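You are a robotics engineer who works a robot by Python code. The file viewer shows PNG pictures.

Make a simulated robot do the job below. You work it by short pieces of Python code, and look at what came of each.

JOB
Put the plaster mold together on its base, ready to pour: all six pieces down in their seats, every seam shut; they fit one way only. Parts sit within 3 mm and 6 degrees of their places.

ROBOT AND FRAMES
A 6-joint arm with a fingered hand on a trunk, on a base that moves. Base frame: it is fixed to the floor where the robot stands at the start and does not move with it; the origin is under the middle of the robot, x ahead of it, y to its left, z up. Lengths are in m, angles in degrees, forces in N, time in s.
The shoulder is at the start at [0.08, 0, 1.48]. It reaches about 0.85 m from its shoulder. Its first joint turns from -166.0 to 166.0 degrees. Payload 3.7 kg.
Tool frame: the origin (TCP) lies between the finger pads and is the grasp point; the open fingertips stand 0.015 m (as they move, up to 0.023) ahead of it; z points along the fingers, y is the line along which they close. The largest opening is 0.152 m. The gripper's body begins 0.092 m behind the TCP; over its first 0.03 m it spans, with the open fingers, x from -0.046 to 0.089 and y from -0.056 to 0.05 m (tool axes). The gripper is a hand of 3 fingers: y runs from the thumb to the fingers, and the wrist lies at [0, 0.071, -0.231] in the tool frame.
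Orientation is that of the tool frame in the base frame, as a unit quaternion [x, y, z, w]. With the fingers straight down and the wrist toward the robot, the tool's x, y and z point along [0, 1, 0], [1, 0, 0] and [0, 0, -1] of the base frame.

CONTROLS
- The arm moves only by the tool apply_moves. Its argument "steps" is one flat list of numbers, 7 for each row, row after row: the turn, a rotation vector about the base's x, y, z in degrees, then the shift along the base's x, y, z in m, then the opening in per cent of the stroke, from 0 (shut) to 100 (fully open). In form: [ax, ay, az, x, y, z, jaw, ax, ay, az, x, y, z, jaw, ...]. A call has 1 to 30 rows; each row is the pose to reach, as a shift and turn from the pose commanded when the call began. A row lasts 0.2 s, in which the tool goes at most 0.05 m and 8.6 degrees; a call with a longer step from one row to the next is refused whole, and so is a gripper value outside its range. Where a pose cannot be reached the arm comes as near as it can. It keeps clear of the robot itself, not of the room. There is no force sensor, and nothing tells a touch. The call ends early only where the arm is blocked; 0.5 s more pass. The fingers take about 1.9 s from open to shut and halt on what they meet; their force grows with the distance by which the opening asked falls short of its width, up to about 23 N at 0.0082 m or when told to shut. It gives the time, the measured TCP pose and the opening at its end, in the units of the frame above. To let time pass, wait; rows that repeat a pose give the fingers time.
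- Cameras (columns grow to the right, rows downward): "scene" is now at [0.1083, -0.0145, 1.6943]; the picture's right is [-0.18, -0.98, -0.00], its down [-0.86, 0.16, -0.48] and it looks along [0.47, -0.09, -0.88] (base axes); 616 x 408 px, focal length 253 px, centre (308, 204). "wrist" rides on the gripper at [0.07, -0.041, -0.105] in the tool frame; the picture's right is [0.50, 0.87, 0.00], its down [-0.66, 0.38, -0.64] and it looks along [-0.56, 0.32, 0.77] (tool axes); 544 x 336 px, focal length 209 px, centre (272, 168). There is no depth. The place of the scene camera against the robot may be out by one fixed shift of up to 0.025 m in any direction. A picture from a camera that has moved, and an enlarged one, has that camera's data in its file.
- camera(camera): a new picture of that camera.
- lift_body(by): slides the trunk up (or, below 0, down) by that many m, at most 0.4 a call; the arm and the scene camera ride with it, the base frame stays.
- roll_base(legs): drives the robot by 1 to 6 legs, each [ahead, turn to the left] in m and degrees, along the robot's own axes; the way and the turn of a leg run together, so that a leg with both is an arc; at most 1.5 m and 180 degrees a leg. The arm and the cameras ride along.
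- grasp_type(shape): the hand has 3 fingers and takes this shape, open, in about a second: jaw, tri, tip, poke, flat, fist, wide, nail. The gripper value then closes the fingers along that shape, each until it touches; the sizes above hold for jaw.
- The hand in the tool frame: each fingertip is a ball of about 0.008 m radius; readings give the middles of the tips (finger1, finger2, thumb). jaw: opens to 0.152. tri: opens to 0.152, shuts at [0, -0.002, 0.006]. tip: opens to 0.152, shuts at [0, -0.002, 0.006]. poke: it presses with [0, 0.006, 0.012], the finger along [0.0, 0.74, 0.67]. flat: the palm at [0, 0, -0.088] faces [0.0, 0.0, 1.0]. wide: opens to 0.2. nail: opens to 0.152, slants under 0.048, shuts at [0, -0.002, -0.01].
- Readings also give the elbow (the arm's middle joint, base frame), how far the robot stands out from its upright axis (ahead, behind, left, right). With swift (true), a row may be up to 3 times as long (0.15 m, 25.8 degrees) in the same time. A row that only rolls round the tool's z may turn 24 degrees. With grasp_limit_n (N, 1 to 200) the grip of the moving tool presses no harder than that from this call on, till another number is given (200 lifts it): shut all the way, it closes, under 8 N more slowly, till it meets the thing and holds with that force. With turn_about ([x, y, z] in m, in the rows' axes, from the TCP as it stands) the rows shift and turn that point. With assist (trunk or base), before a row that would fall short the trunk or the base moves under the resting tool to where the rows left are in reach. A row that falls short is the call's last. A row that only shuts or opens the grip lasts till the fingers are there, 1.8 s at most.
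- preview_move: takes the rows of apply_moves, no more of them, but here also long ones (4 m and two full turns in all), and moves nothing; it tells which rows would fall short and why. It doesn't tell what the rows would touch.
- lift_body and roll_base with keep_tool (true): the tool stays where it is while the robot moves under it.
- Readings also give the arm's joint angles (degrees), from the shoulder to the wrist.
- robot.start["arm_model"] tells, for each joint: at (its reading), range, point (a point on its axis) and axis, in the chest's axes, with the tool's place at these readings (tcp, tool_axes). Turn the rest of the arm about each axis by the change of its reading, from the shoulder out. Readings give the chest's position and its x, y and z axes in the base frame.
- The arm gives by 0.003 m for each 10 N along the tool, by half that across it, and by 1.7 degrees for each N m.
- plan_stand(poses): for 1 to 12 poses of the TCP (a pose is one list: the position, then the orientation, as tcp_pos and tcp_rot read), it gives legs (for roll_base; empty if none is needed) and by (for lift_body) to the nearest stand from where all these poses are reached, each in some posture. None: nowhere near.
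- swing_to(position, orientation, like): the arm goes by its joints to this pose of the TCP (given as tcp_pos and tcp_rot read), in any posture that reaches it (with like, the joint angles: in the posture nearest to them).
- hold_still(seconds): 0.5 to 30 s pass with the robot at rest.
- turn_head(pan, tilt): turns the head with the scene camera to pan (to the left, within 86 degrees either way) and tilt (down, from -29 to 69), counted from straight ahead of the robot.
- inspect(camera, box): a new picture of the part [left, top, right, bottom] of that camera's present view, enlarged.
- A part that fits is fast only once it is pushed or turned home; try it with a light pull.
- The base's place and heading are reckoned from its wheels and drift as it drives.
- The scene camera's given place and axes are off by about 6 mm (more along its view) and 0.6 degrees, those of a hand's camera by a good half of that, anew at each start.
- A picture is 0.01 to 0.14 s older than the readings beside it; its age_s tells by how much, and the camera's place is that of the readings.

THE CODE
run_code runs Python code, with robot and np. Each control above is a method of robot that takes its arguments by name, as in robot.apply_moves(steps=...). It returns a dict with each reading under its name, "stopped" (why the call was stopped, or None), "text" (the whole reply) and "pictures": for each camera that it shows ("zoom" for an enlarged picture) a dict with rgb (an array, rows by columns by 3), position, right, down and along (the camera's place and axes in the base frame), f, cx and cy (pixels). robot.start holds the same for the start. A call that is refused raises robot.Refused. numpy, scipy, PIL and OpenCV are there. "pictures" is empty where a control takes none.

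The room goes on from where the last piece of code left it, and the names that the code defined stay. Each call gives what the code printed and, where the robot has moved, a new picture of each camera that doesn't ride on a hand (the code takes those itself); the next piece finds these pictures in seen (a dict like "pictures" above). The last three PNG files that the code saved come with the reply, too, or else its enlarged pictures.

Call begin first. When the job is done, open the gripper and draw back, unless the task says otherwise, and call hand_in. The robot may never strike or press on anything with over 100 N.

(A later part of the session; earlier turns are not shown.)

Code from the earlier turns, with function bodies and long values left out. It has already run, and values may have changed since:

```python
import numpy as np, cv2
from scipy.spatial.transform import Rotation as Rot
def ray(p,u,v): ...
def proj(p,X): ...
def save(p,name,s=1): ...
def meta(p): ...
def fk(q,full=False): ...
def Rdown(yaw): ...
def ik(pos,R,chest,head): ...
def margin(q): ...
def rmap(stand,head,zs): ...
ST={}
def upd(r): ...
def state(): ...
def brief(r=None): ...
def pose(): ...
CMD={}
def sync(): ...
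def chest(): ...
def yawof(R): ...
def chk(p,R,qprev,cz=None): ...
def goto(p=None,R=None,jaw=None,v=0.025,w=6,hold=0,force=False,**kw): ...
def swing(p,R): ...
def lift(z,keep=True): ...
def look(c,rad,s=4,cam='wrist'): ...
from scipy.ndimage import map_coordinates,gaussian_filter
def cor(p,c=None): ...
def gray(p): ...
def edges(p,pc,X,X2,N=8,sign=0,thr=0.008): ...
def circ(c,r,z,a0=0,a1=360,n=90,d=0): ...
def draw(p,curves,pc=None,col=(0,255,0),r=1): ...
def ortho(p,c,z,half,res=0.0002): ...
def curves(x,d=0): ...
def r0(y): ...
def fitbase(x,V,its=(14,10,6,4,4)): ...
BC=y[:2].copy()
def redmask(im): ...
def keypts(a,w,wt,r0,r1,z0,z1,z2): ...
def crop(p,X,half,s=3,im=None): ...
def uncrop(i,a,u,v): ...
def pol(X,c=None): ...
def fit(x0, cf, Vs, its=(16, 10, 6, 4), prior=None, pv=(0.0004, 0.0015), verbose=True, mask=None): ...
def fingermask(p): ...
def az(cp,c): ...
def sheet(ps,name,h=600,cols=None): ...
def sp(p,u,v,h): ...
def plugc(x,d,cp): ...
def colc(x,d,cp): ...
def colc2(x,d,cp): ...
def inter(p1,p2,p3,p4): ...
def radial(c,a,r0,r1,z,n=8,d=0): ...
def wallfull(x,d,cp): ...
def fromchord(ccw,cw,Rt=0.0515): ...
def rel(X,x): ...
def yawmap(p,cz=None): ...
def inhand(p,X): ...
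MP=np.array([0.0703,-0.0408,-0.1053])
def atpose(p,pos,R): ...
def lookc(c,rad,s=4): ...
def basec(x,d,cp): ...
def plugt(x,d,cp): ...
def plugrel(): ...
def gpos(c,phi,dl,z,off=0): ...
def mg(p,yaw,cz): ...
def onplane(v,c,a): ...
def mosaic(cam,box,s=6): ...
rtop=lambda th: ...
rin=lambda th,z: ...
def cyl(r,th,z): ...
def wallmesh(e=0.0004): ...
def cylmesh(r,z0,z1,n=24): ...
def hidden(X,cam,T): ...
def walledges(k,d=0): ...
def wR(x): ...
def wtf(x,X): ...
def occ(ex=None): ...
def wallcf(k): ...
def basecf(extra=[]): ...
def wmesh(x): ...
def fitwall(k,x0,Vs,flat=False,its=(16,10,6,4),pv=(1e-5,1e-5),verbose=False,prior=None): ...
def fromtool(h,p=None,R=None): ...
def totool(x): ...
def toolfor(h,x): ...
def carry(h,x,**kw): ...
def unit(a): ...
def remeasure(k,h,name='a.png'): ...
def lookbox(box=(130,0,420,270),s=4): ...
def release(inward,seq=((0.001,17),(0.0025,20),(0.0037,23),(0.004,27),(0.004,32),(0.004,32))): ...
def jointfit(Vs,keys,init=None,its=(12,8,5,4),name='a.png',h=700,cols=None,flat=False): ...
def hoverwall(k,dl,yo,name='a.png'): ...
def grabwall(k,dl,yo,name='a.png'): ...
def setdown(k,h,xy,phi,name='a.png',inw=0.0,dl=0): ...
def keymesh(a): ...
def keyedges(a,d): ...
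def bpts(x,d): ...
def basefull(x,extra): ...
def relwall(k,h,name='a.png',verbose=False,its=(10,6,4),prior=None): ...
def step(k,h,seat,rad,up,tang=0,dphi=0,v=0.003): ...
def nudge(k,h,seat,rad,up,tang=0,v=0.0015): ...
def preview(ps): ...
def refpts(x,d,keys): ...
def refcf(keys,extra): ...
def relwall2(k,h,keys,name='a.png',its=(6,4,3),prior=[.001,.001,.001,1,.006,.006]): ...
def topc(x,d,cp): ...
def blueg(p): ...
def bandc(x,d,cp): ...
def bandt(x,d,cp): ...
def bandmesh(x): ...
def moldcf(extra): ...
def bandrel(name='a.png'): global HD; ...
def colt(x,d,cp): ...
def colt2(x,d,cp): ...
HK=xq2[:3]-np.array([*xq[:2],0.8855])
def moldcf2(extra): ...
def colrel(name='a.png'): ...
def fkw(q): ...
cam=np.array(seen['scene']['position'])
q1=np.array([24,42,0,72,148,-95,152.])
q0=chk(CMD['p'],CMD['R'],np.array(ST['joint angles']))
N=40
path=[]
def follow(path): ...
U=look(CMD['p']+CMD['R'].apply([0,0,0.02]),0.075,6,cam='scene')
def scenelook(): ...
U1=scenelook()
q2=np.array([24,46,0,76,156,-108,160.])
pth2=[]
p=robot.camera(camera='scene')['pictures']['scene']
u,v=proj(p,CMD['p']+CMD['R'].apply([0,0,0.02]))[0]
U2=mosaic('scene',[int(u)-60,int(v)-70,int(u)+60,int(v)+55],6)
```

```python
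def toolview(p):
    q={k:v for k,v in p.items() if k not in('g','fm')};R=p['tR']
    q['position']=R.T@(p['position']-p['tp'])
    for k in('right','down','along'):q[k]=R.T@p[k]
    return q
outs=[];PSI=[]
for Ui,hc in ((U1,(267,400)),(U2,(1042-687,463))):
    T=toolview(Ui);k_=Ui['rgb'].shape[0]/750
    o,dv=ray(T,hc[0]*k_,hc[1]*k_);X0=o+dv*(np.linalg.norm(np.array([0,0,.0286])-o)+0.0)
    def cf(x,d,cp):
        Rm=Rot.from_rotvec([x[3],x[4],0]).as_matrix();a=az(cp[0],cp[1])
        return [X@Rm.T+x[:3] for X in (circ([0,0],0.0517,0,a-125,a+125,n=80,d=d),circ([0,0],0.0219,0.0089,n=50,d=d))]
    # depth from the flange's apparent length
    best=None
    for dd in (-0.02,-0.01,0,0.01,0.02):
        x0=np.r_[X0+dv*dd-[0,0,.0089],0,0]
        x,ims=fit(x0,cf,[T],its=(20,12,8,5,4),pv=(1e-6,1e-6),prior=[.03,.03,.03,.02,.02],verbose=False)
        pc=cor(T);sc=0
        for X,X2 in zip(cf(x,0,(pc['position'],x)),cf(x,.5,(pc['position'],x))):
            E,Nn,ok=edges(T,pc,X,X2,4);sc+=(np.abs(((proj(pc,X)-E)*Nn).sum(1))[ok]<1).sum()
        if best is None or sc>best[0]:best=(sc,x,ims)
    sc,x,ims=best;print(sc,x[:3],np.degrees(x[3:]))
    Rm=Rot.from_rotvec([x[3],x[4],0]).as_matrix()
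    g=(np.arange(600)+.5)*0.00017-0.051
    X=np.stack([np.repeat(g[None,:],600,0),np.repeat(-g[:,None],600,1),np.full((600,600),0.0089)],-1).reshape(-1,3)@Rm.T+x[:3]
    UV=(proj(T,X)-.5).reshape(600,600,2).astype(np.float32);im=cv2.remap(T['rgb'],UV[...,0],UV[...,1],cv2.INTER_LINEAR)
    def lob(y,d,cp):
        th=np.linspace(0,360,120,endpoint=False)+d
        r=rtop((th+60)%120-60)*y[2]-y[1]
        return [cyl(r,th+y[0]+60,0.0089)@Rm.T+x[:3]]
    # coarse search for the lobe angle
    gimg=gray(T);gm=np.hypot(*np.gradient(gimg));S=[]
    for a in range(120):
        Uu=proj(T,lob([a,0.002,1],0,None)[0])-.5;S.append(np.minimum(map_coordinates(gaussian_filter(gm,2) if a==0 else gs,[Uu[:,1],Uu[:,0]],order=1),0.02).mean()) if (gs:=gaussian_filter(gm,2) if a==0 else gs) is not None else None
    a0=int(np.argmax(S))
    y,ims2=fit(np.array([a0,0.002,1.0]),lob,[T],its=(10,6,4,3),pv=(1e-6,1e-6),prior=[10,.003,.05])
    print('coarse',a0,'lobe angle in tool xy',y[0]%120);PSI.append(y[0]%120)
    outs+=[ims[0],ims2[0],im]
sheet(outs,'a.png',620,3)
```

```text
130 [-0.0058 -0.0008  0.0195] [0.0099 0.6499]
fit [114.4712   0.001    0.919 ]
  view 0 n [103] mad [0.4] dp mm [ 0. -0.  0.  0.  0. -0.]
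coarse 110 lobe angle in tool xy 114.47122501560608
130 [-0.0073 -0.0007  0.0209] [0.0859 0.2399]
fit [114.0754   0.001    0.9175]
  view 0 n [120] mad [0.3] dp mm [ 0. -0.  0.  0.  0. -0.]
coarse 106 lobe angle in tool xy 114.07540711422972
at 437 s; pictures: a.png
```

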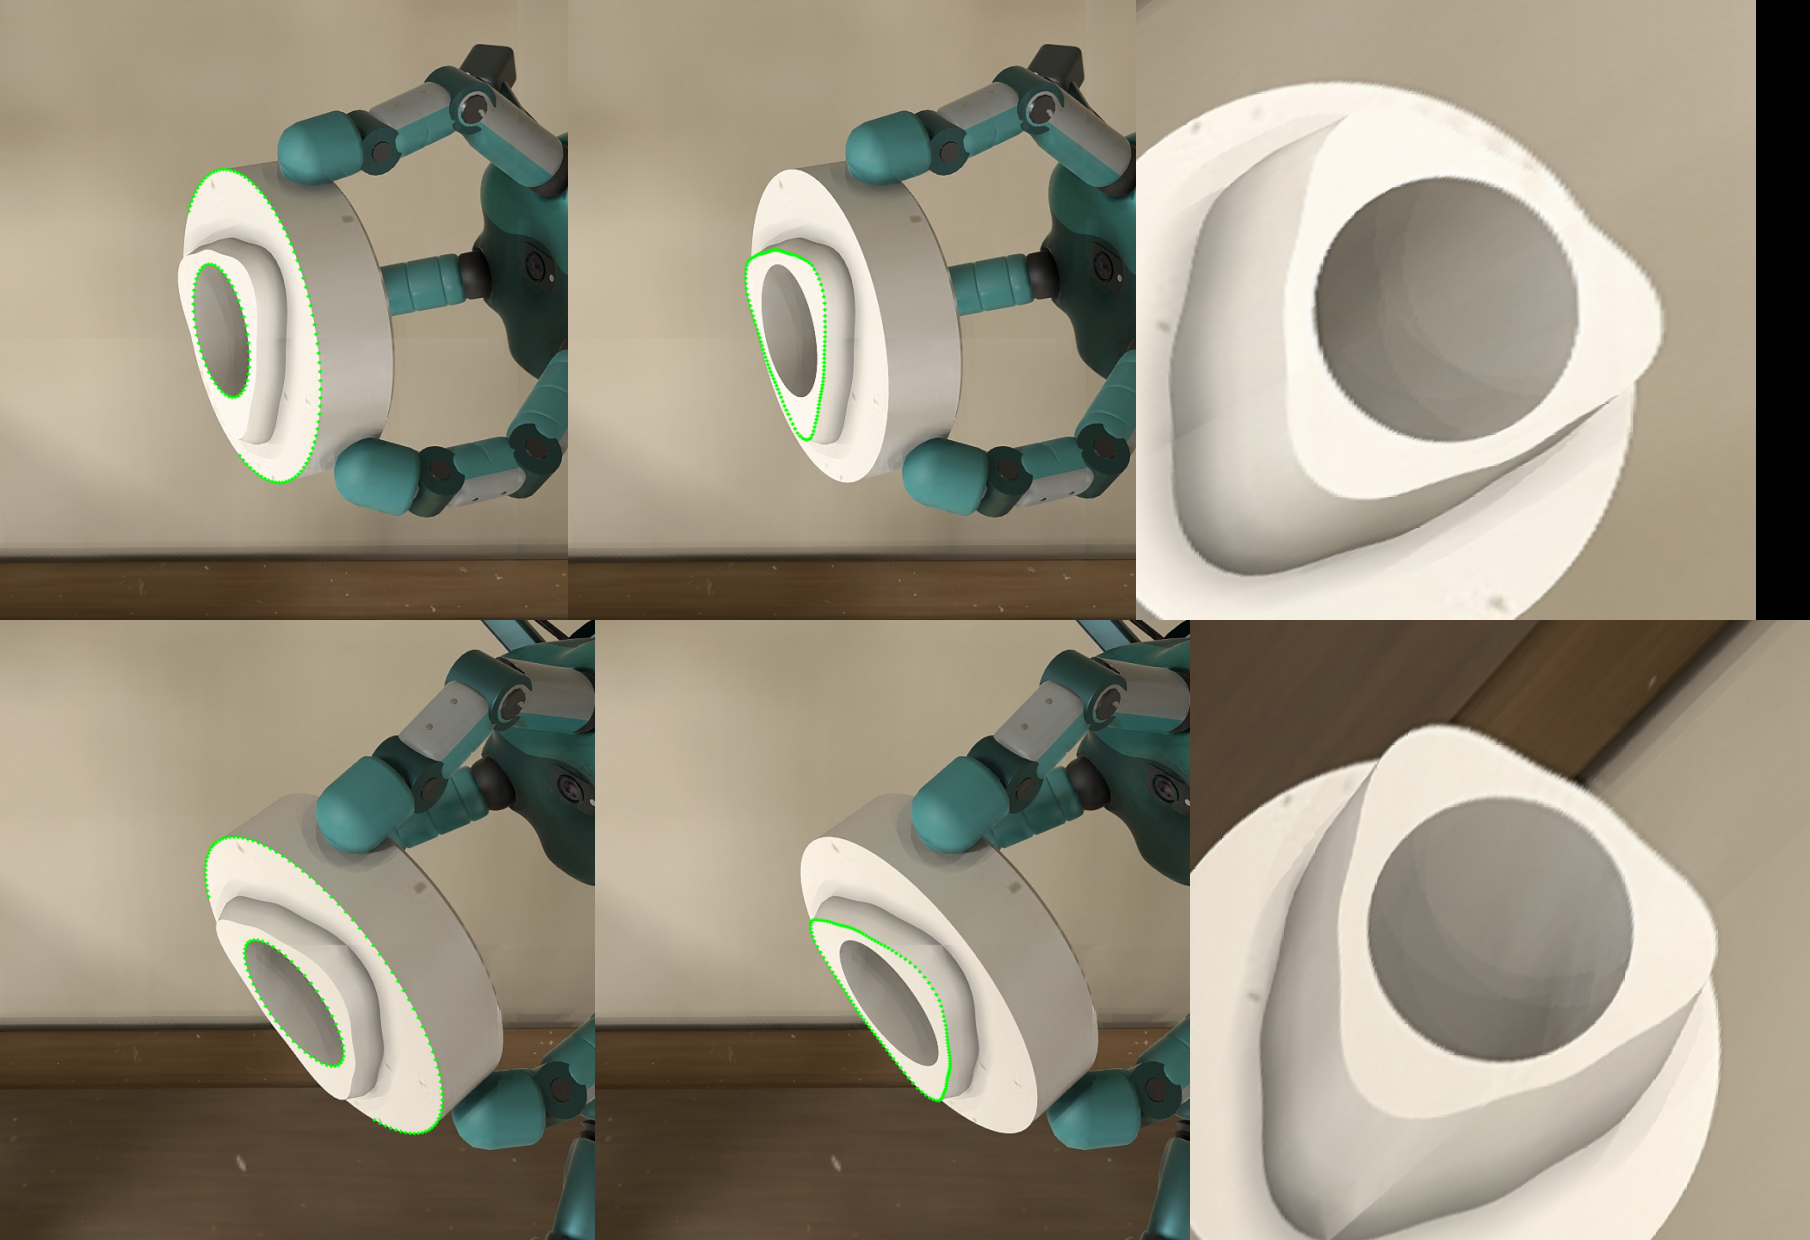

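```python
follow(pth2[-2::-1]+[path[-1]])
follow(path[-2::-1])
robot.turn_head(pan=0,tilt=60)
YK=10.6-(90+120-np.mean(PSI))+360;print(YK)
for z in (1.02,1.01,1.0,0.995,0.986): print(z,[mg([0.5145,-0.189,z],y,ST['chest position'][2]) for y in (265,270,275,278)])
```

```text
t 440.0 pos [0.5302, -0.183, 1.4248] yaw -178.9 z [-0.574  0.805  0.146] gap 0.095 q [23.9, 42.0, 0.0, 72.3, 147.7, -94.8, 151.8] stop None
[[0.0493, 0.0287, 0.0054], [-0.0474, 0.0272, 0.0057], [0.0, -0.0572, 0.0064]]
t 444.5 pos [0.5492, -0.1268, 1.2255] yaw -107.9 z [-0.228  0.698 -0.679] gap 0.095 q [21.9, 32.4, 0.0, 94.3, 93.8, -104.4, 145.5] stop None
[[0.0493, 0.0287, 0.0054], [-0.0474, 0.0272, 0.0057], [0.0, -0.0572, 0.0064]]
t 449.0 pos [0.55, -0.2472, 1.1202] yaw -124.7 z [-0.002 -0.006 -1.   ] gap 0.095 q [19.4, 22.9, 0.0, 116.4, 39.3, -114.0, 139.6] stop None
[[0.0493, 0.0287, 0.0054], [-0.0474, 0.0272, 0.0057], [0.0, -0.0572, 0.0064]]
274.8733160649179
1.02 [np.float64(4.4), np.float64(1.7), np.float64(-1.0), np.float64(-2.6)]
1.01 [np.float64(5.9), np.float64(3.2), np.float64(0.5), np.float64(-1.2)]
1.0 [np.float64(7.5), np.float64(4.7), np.float64(1.9), np.float64(0.3)]
0.995 [np.float64(8.2), np.float64(5.4), np.float64(2.7), np.float64(1.0)]
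0.986 [np.float64(9.6), np.float64(6.8), np.float64(4.0), np.float64(2.3)]
at 450 s; pictures: scene
```

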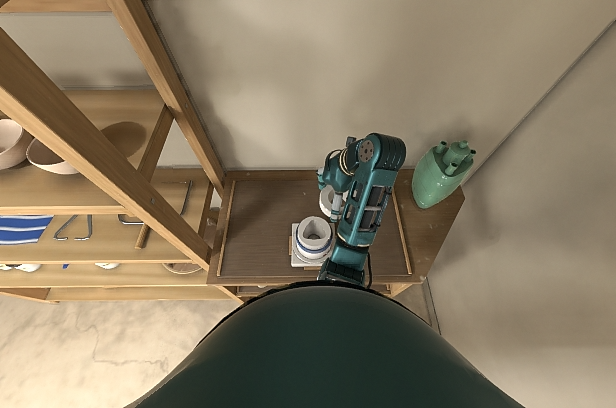

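```python
goto(jaw=0,grasp_limit_n=17,hold=1)
goto([0.53,-0.21,1.06],240,v=0.012);goto([0.514,-0.189,1.03],250,v=0.01);brief()
d=colrel('b.png')
HKt=CMD['R'].inv().apply(HK)
goto([0.514,-0.189,1.005],262,v=0.006,w=3);goto([0.514,-0.1885,0.9995],YK,v=0.003,w=3);brief()
HK=CMD['R'].apply(HKt)
d=colrel('a.png')
```

```text
t 454.6 pos [0.5133, -0.1881, 1.0309] yaw -109.6 z [ 0.002 -0.    -1.   ] gap 0.095 q [11.5, 10.6, 0.0, 112.3, 39.1, -104.4, 124.2] stop None
fit [ 0.5157 -0.1901  0.8664]
  view 0 n [112] mad [0.5] dp mm [ 0. -0.  0. -0. -0. -0.]
in hand [  0.7813   0.2893 -20.0085] tilt [-0.0519  0.2629] flange - wall top (mm) [-0.9387  1.4327 43.5789]
t 457.6 pos [0.5144, -0.1862, 0.9997] yaw -85.0 z [ 0.002 -0.002 -1.   ] gap 0.095 q [11.7, 13.5, 0.0, 101.2, 43.8, -113.0, 101.4] stop None
fit [ 0.5159 -0.1912  0.8647]
  view 0 n [129] mad [0.4] dp mm [-0.  0. -0.  0. -0. -0.]
in hand [  0.588    0.6015 -19.9876] tilt [-0.1372  0.2288] flange - wall top (mm) [-1.2699  3.2928 14.807 ]
at 458 s; pictures: scene, b.png, a.png
```

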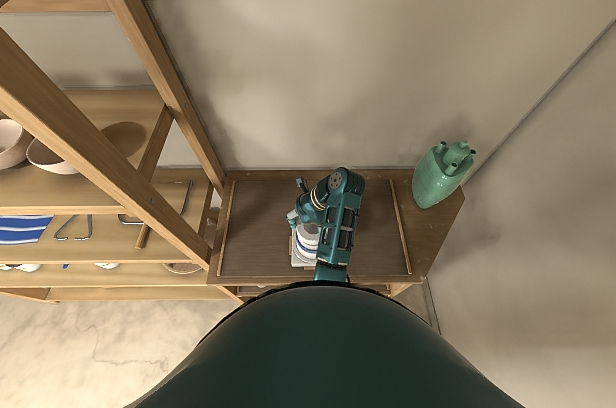

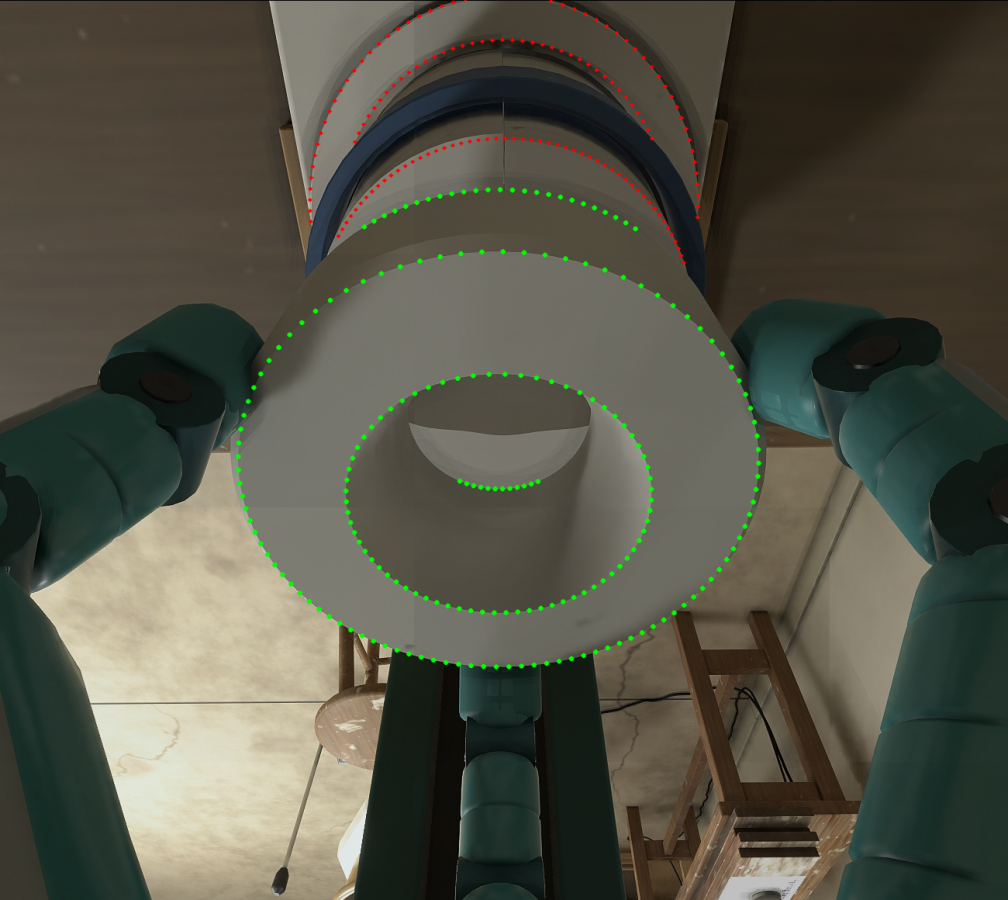

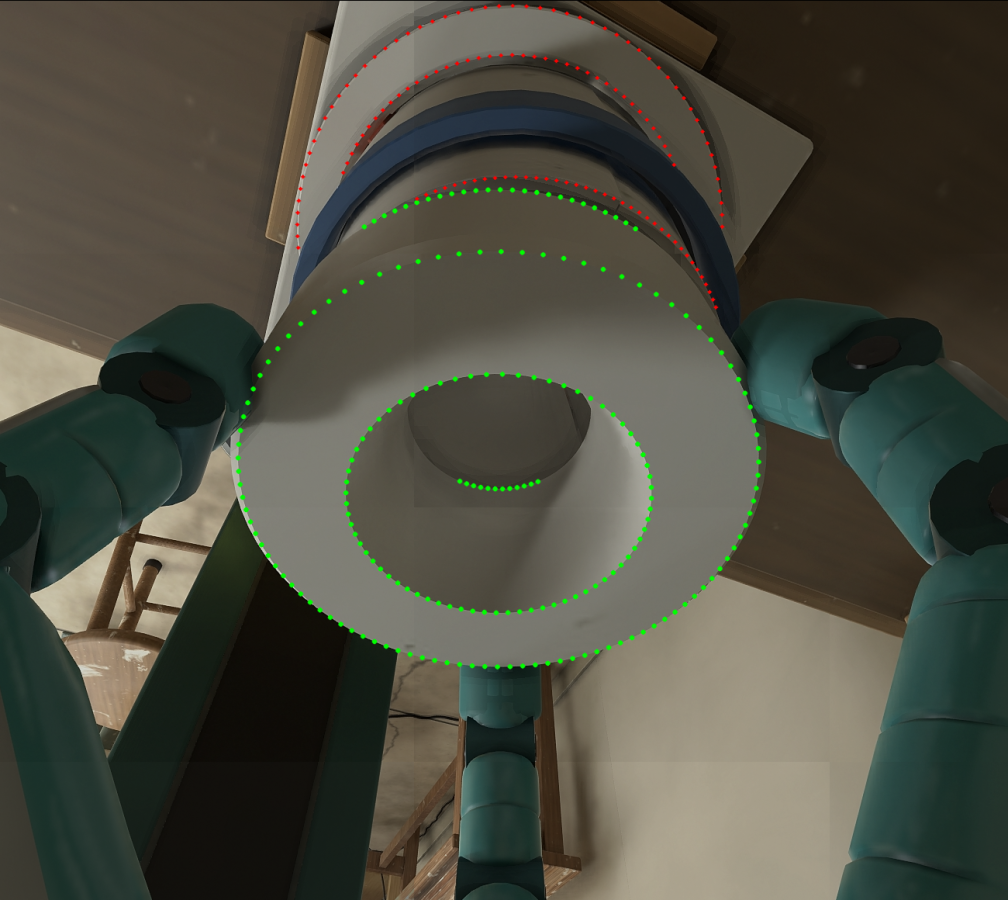

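```python
goto(CMD['p']+[-d[0],-d[1],-0.002],v=0.002);d=colrel('b.png')
if np.linalg.norm(d[:2])>0.0006:
    goto(CMD['p']+[-d[0],-d[1],-0.001],v=0.002);d=colrel('b.png')
for dz in (0.003,0.003,0.002,0.002):
    if d[2]<0.002: break
    d0=d.copy()
    goto(CMD['p']+[-d[0]*.4,-d[1]*.4,-dz],v=0.0015);brief()
    d=colrel('a.png')
    if d0[2]-d[2]<dz-0.0015: print('held up');break
```

```text
fit [ 0.5156 -0.1904  0.8659]
  view 0 n [115] mad [0.5] dp mm [ 0. -0.  0. -0. -0. -0.]
in hand [  0.6553   0.569  -19.9246] tilt [-0.193  0.1  ] flange - wall top (mm) [ 0.2793 -0.8375 11.7225]
fit [ 0.5154 -0.1907  0.8655]
  view 0 n [122] mad [0.4] dp mm [ 0. -0. -0. -0.  0.  0.]
in hand [  0.6445   0.5764 -19.9413] tilt [-0.167   0.1382] flange - wall top (mm) [ 0.2343  0.3169 11.0814]
t 460.5 pos [0.5141, -0.1892, 0.994] yaw -85.1 z [ 0.002 -0.002 -1.   ] gap 0.0949 q [12.2, 13.4, 0.0, 99.9, 43.4, -112.3, 100.1] stop None
fit [ 0.5157 -0.1907  0.8649]
  view 0 n [113] mad [0.4] dp mm [-0.  0. -0.  0. -0. -0.]
in hand [  0.6459   0.5764 -19.9443] tilt [-0.1648  0.1442] flange - wall top (mm) [-0.1622  0.1678  8.6894]
t 461.6 pos [0.515, -0.1894, 0.9898] yaw -85.1 z [ 0.002 -0.002 -1.   ] gap 0.0949 q [12.2, 13.4, 0.0, 99.3, 43.2, -111.8, 99.6] stop None
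fit [ 0.5153 -0.1908  0.8654]
  view 0 n [91] mad [0.3] dp mm [-0.  0. -0.  0.  0.  0.]
in hand [  0.6489   0.5779 -19.9349] tilt [-0.1725  0.1402] flange - wall top (mm) [0.3341 0.2294 5.1863]
t 462.5 pos [0.5154, -0.19, 0.9889] yaw -85.1 z [ 0.002 -0.002 -1.   ] gap 0.0949 q [12.2, 13.3, 0.0, 99.0, 43.1, -111.5, 99.3] stop None
fit [ 0.5149 -0.1909  0.8651]
  view 0 n [92] mad [0.3] dp mm [ 0.  0. -0.  0.  0.  0.]
in hand [  0.6551   0.5909 -19.9308] tilt [-0.1506  0.1407] flange - wall top (mm) [0.5823 0.298  3.4743]
t 463.4 pos [0.5141, -0.1905, 0.9881] yaw -85.1 z [ 0.002 -0.002 -1.   ] gap 0.0949 q [12.2, 13.1, 0.0, 98.7, 43.0, -111.2, 99.0] stop None
fit [ 0.5152 -0.191   0.8651]
  view 0 n [88] mad [0.3] dp mm [-0.  0. -0.  0.  0.  0.]
in hand [  0.6528   0.5866 -19.9397] tilt [-0.1547  0.1411] flange - wall top (mm) [0.0298 0.2017 1.4522]
at 463 s; pictures: scene, b.png, a.png
```

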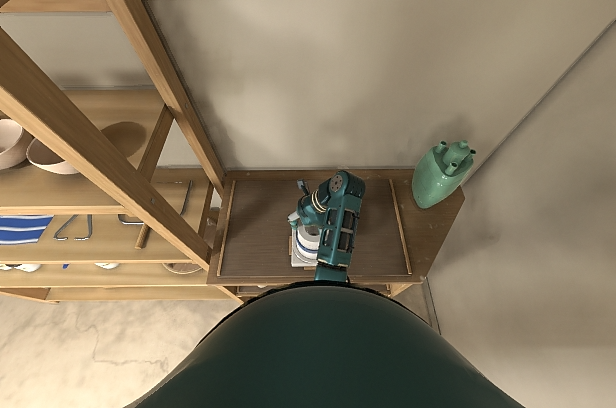

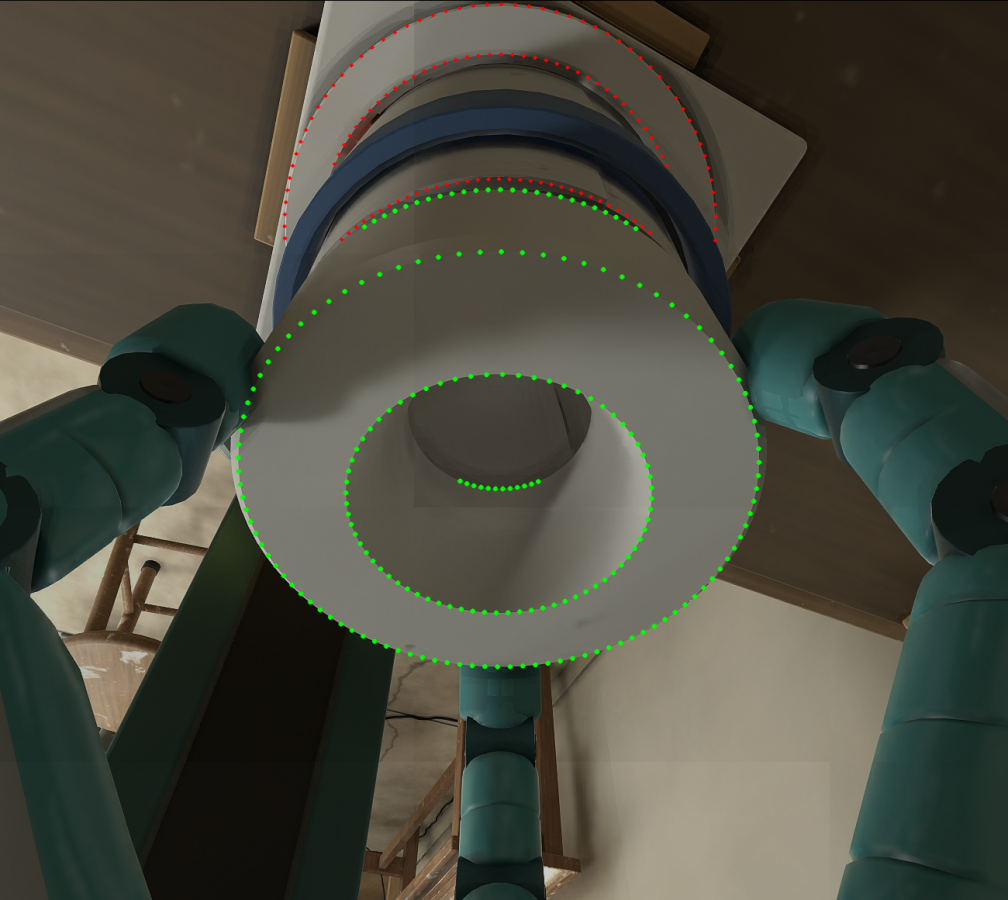

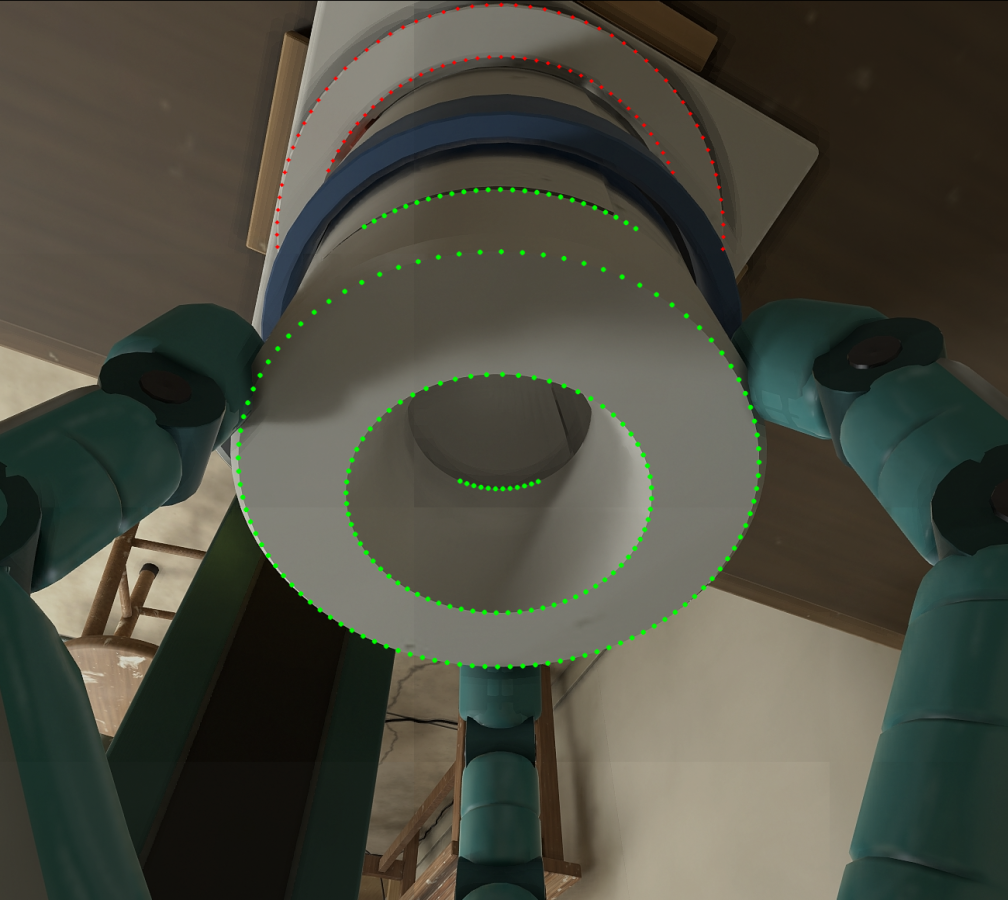

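```python
goto(CMD['p']+[0,0,-0.0015],v=0.001);d=colrel('b.png')
goto(CMD['p']+[0,0,-0.0012],v=0.001);d=colrel('b.png');brief()
rows=[]
for j in (62,65,68,72,78,86,86): rows+=[0,0,0,0,0,0,j]
upd(robot.apply_moves(steps=rows));CMD['j']=86;brief();print(ST['fingertips'])
goto(CMD['p']+[0,0,0.016],v=0.005)
goto(CMD['p']+[0,0,0.045],252,v=0.006,w=3);brief()
VF=[]
for p,yy in (([0.53,-0.19,1.055],250),([0.55,-0.23,1.06],205),([0.50,-0.20,1.06],215),([0.55,-0.13,1.06],255)):
    goto(p,yy,jaw=100);VF.append(lookc([*BC,0.94],0.12,4))
sheet(VF,'a.png',700,2)
```

```text
fit [ 0.515  -0.1911  0.8648]
  view 0 n [92] mad [0.3] dp mm [-0.  0. -0. -0.  0.  0.]
in hand [  0.627    0.5889 -19.943 ] tilt [-0.1539  0.1587] flange - wall top (mm) [0.1843 0.3113 0.2174]
fit [ 0.5156 -0.191   0.8647]
  view 0 n [85] mad [0.3] dp mm [-0.  0. -0. -0.  0.  0.]
in hand [  0.7042   0.6233 -19.8762] tilt [-0.0853  0.1425] flange - wall top (mm) [-0.3374  0.2319 -0.78  ]
t 465.2 pos [0.5132, -0.1901, 0.9859] yaw -85.1 z [ 0.004 -0.002 -1.   ] gap 0.0949 q [12.2, 12.9, 0.0, 98.6, 43.0, -110.9, 98.7] stop None
t 467.8 pos [0.5132, -0.1901, 0.9858] yaw -85.1 z [ 0.002 -0.002 -1.   ] gap 0.1304 q [12.2, 13.0, 0.0, 98.5, 42.9, -110.9, 98.6] stop None
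[[0.0639, 0.037, 0.0061], [-0.0635, 0.0363, 0.0059], [0.0005, -0.0737, 0.006]]
t 471.7 pos [0.5153, -0.1905, 1.0452] yaw -107.8 z [ 0.002 -0.    -1.   ] gap 0.1305 q [12.0, 12.4, 0.0, 113.2, 40.6, -107.8, 124.5] stop None
at 477 s; pictures: scene, b.png, a.png
```

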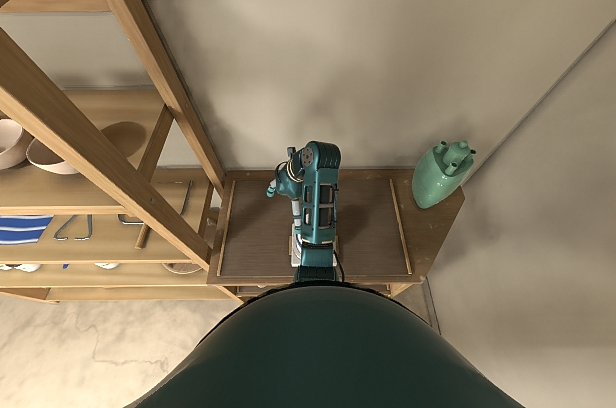

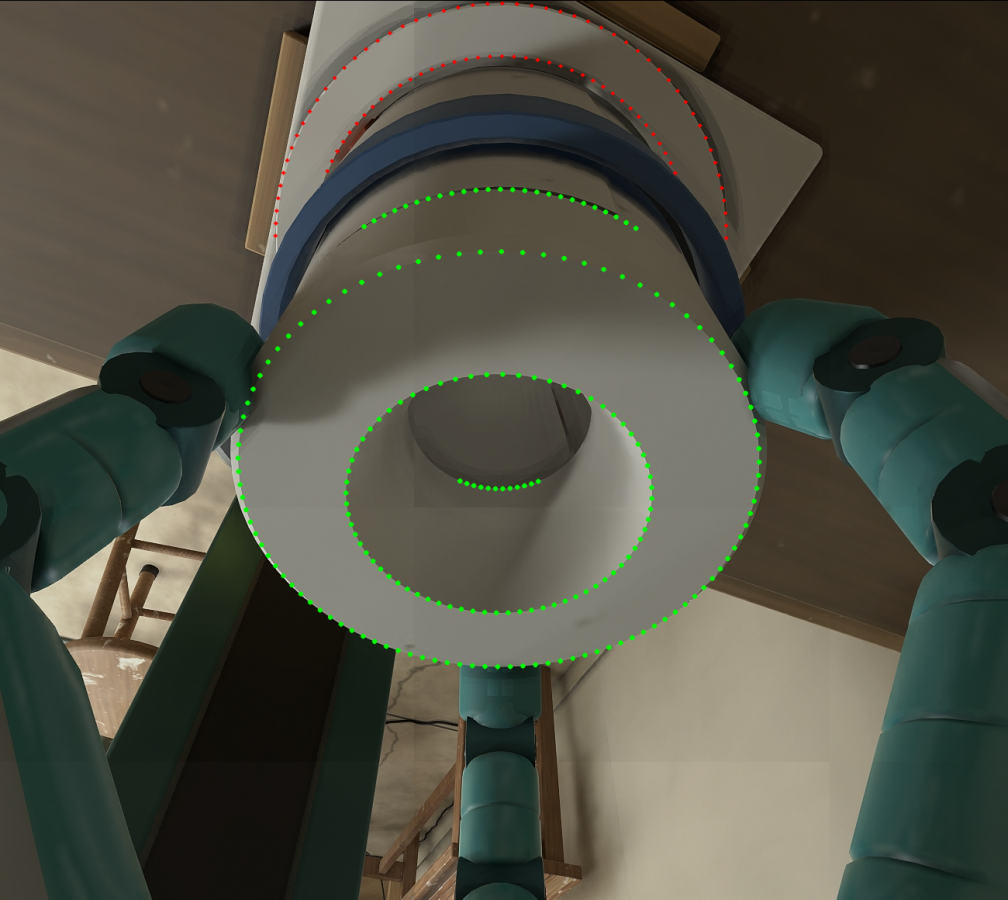

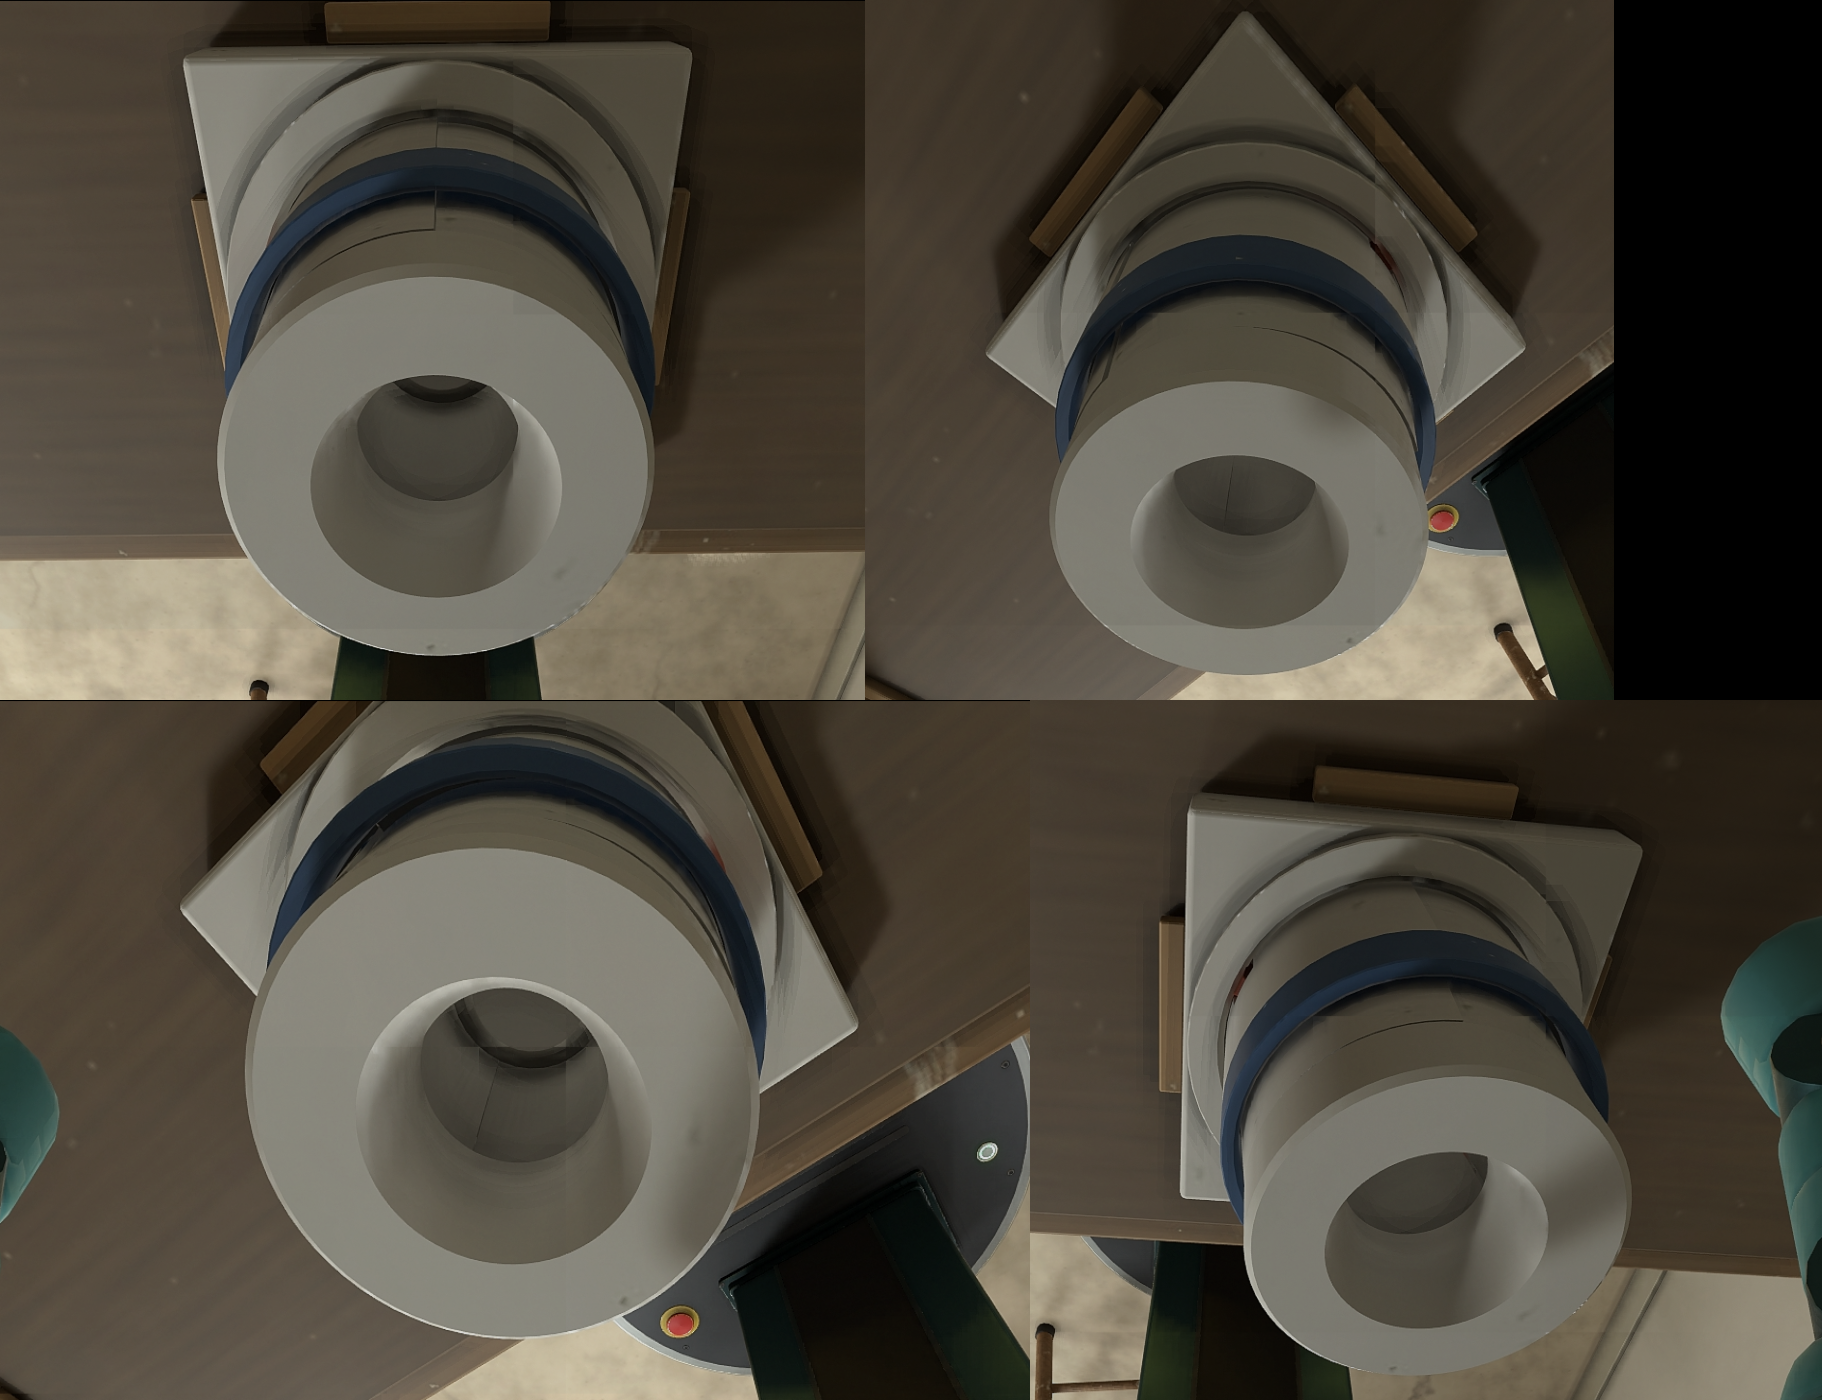

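```python
def fin(x,d,cp):
    b=x[:3];a=az(cp[0],cp[1])
    k=b+[0,0,.1]+x[3:6];Rk=Rot.from_rotvec([x[6],x[7],0]).as_matrix();bd=b+[0,0,.055]+x[8:11]
    C=[circ(b,0.0740,b[2]+.0069,a-60,a+60,n=50,d=d),circ(b,0.0627,b[2]+.0069,a-35,a+35,n=30,d=d)]
    C+=[X@Rk.T+k for X in (circ([0,0],0.0298,0.0269,n=70,d=d),circ([0,0],0.0497,0.0269,n=100,d=d),circ([0,0],0.0219,-0.0089,a+140,a+220,n=16,d=d))]
    C+=[circ(bd,0.06,bd[2],a-25,a+25,n=25,d=d),circ(bd,0.06,bd[2]+.0236,a-100,a-60,n=12,d=d),circ(bd,0.06,bd[2]+.0236,a+60,a+100,n=12,d=d)]
    return C
xf,ims=fit(np.r_[0.5153,-0.1905,0.8655,np.zeros(8)],fin,[VF[0],VF[1],VF[3]],its=(10,6,4,3),pv=(.001,.003),prior=[.002,.002,.002,.004,.004,.004,.03,.03,.004,.004,.004])
print('collar off (mm)',xf[3:6]*1000,'tilt',np.degrees(xf[6:8]),'band off (mm)',xf[8:11]*1000)
sheet(ims,'b.png',600)
goto([0.53,-0.25,1.10],225,v=0.02)
goto([0.47,-0.42,1.10],195,v=0.02);goto([0.36,-0.58,1.10],170,v=0.02);brief()
lift(1.25,keep=False)
```

```text
fit [ 0.5152 -0.1903  0.8655 -0.0007  0.0004  0.0001  0.0033  0.0007 -0.     -0.0001  0.0007]
  view 0 n [50, 30, 69, 86, 16, 25, 11, 10] mad [0.3, 0.7, 0.1, 0.2, 0.1, 0.1, 0.3, 0.2] dp mm [-0.   0.4 -0.2  0.2 -0.6 -0.5]
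  view 1 n [50, 30, 70, 97, 16, 25, 12, 12] mad [0.7, 0.5, 0.1, 0.1, 0.0, 0.1, 0.2, 0.2] dp mm [ 0.6 -0.1  0.2 -2.2 -0.9 -1.8]
  view 2 n [49, 30, 69, 96, 16, 25, 12, 12] mad [0.6, 0.3, 0.1, 0.1, 0.0, 0.2, 0.4, 1.3] dp mm [-0.3 -0.7 -0.3 -0.8  3.   2.6]
collar off (mm) [-0.6591  0.3521  0.0533] tilt [0.191  0.0428] band off (mm) [-0.014  -0.1308  0.6894]
t 484.3 pos [0.3597, -0.5793, 1.1006] yaw 170.2 z [-0.003  0.    -1.   ] gap 0.1517 q [76.6, 19.2, 0.0, 117.2, 34.6, -108.4, 142.3] stop None
at 488 s; pictures: scene, b.png
```

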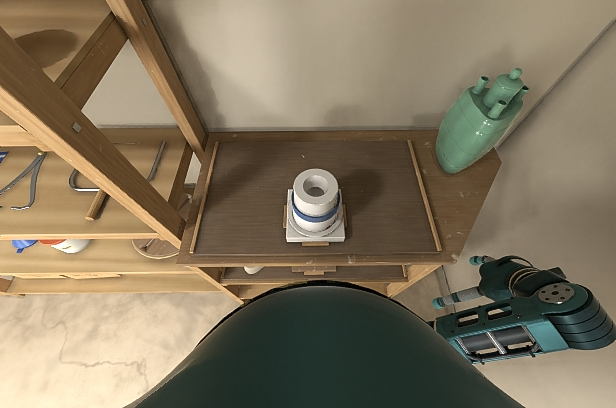

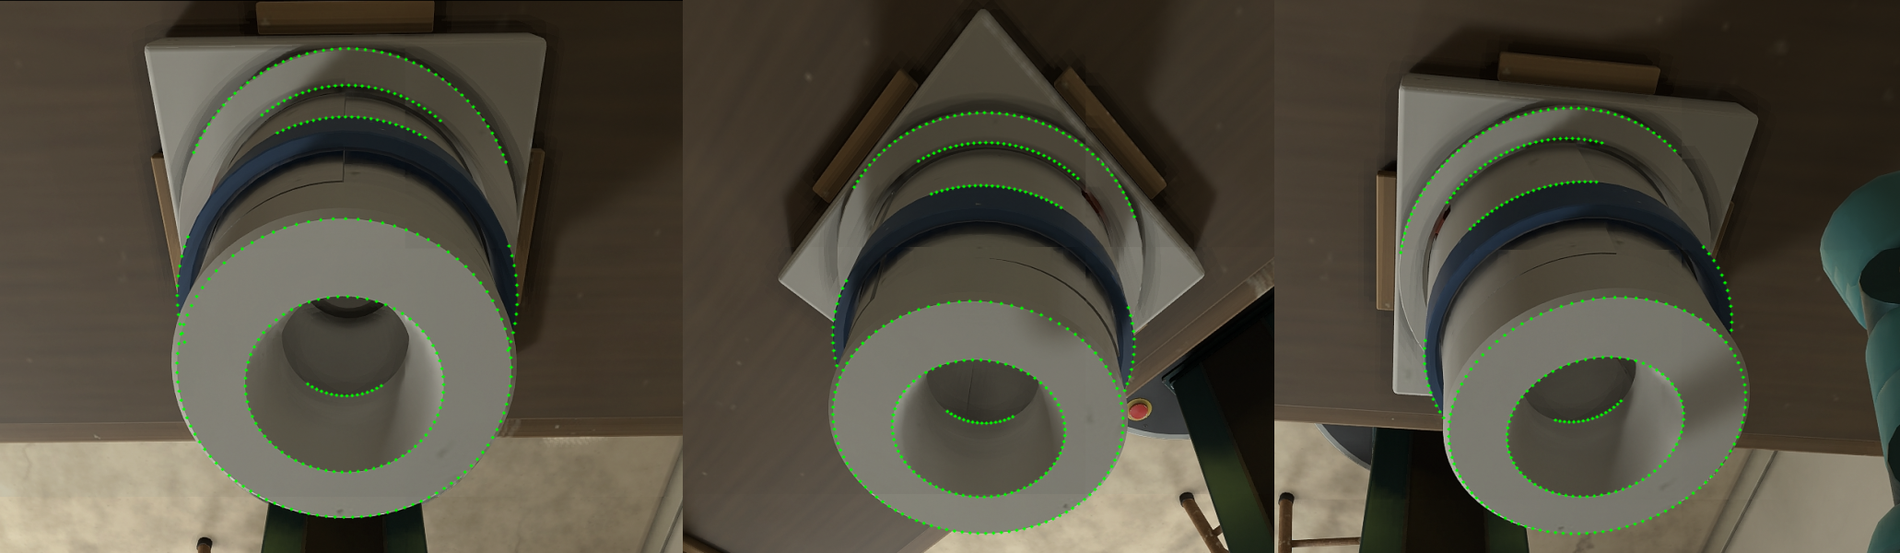

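```python
r=robot.camera(camera='scene')
print(r['text'][:1200])
from PIL import Image
Image.fromarray(r['pictures']['scene']['rgb']).resize((1232,816),Image.LANCZOS).save('full.png')
sheet([mosaic('scene',[270,155,360,255],6)],'a.png',800)
```

```text
taken
at 488 s; pictures: full.png, a.png
```

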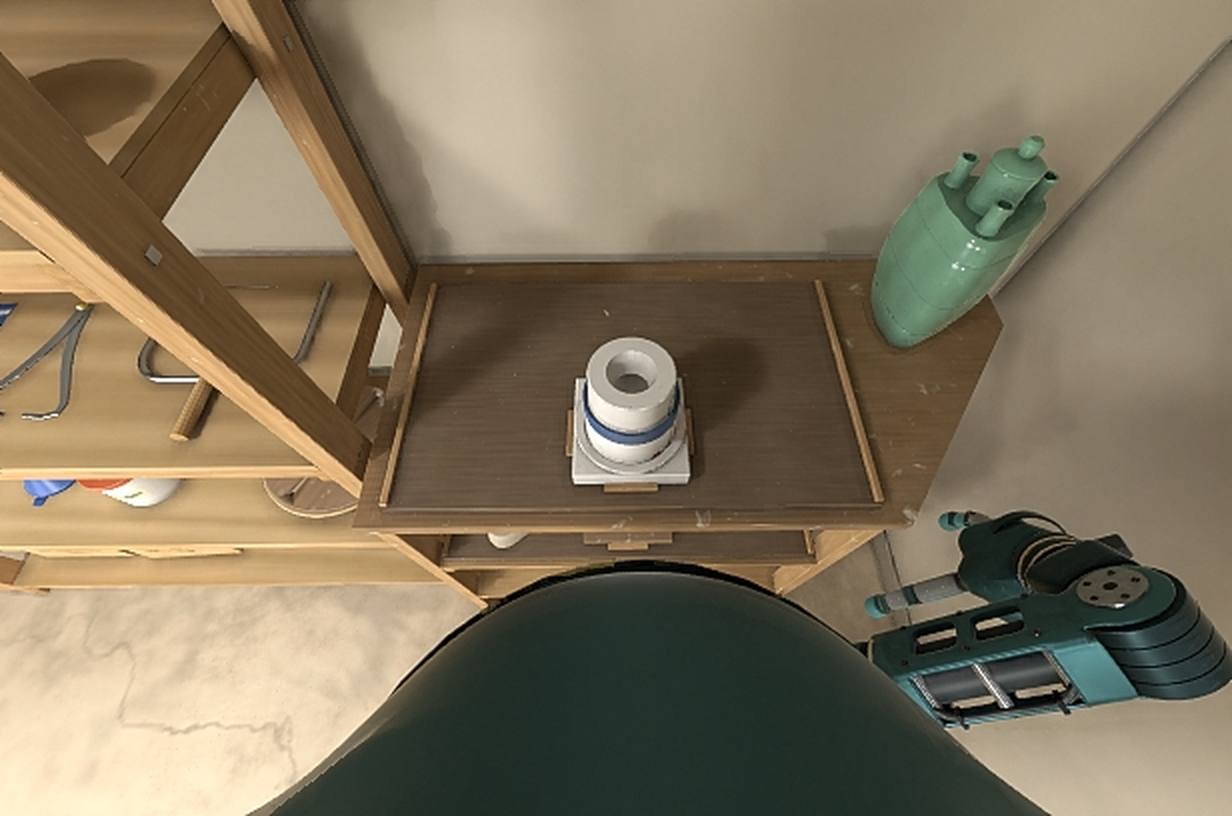

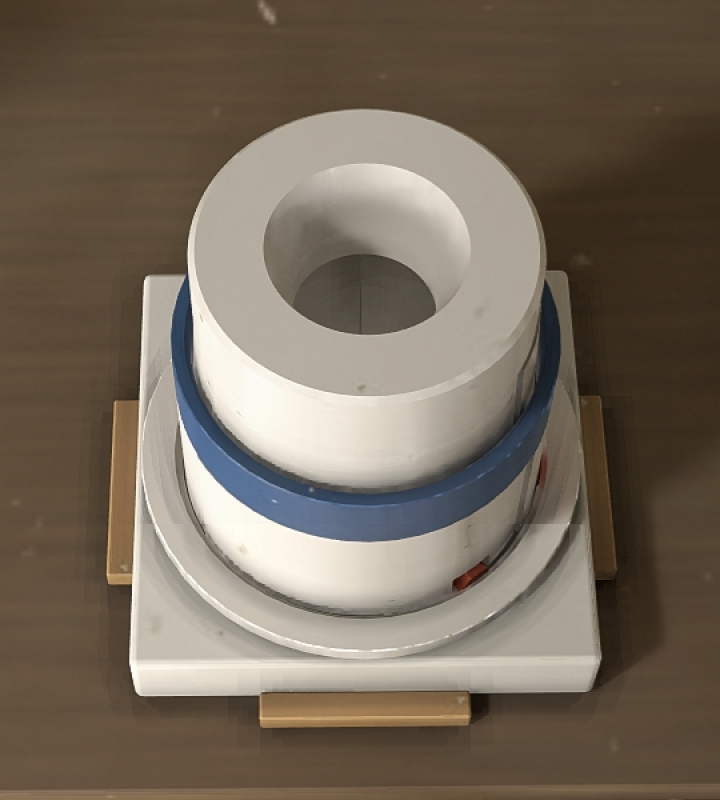

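```python
sheet([mosaic('scene',[210,250,420,305],6)],'a.png',400)
Image.fromarray(robot.start['pictures']['scene']['rgb']).resize((1232,816),Image.LANCZOS).save('start.png')
```

```text
at 488 s; pictures: a.png, start.png
```

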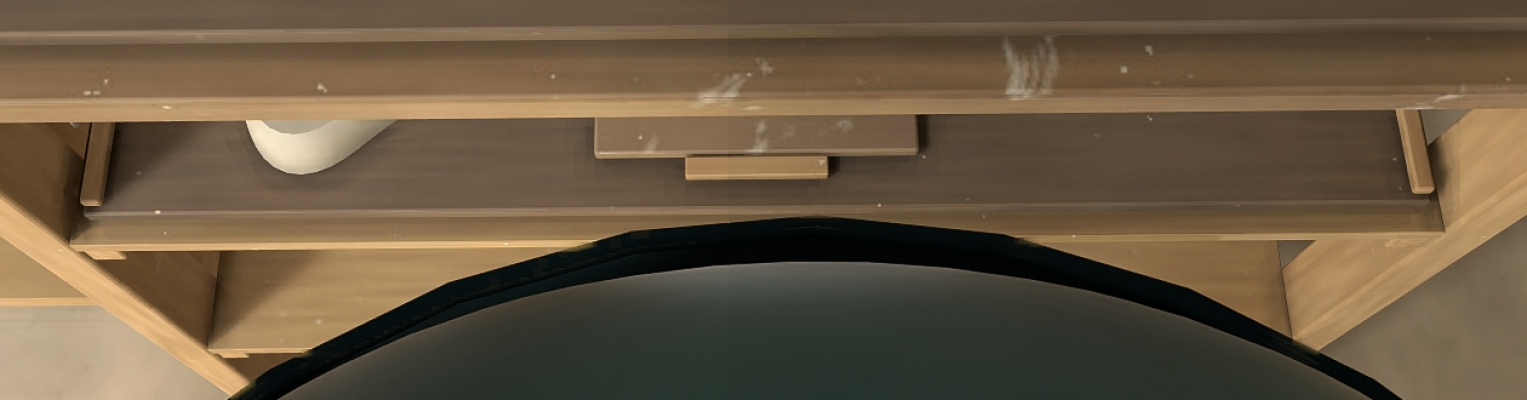

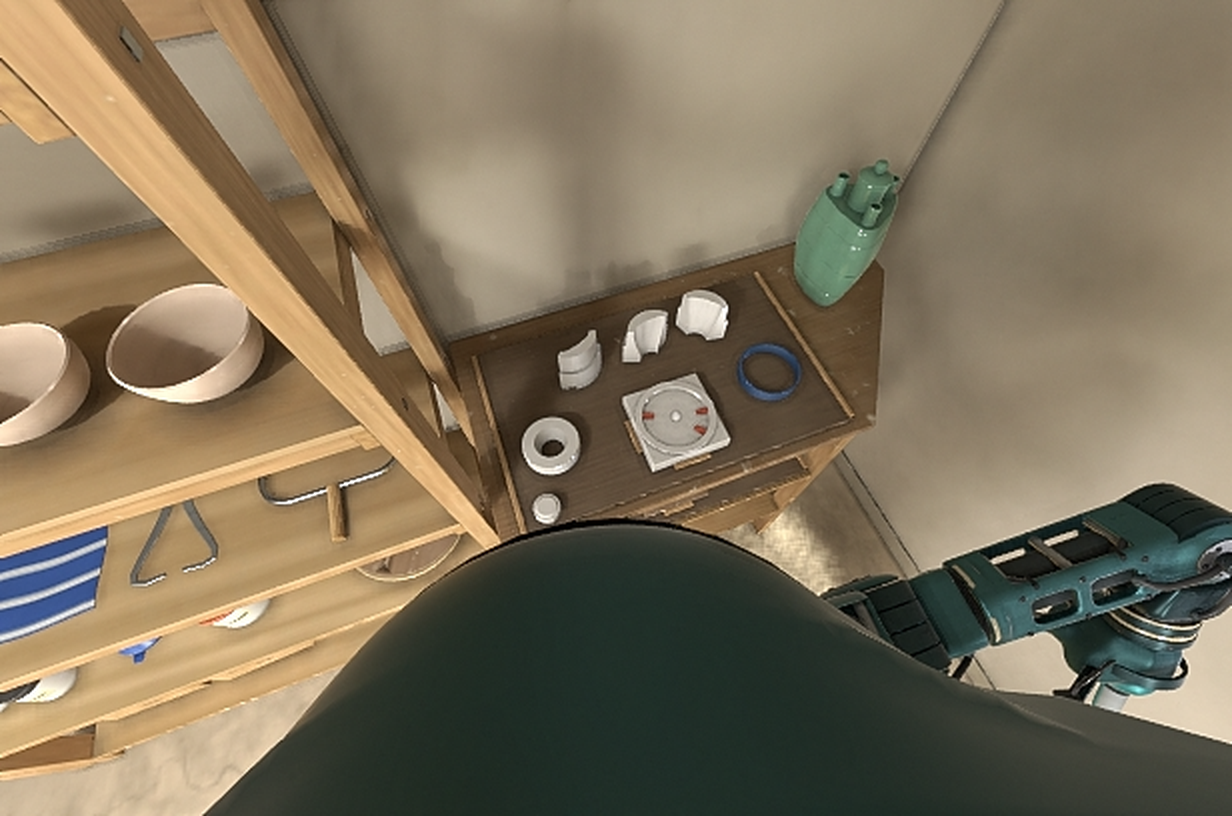

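Request:
hand_in()

```text
Handed in.
```

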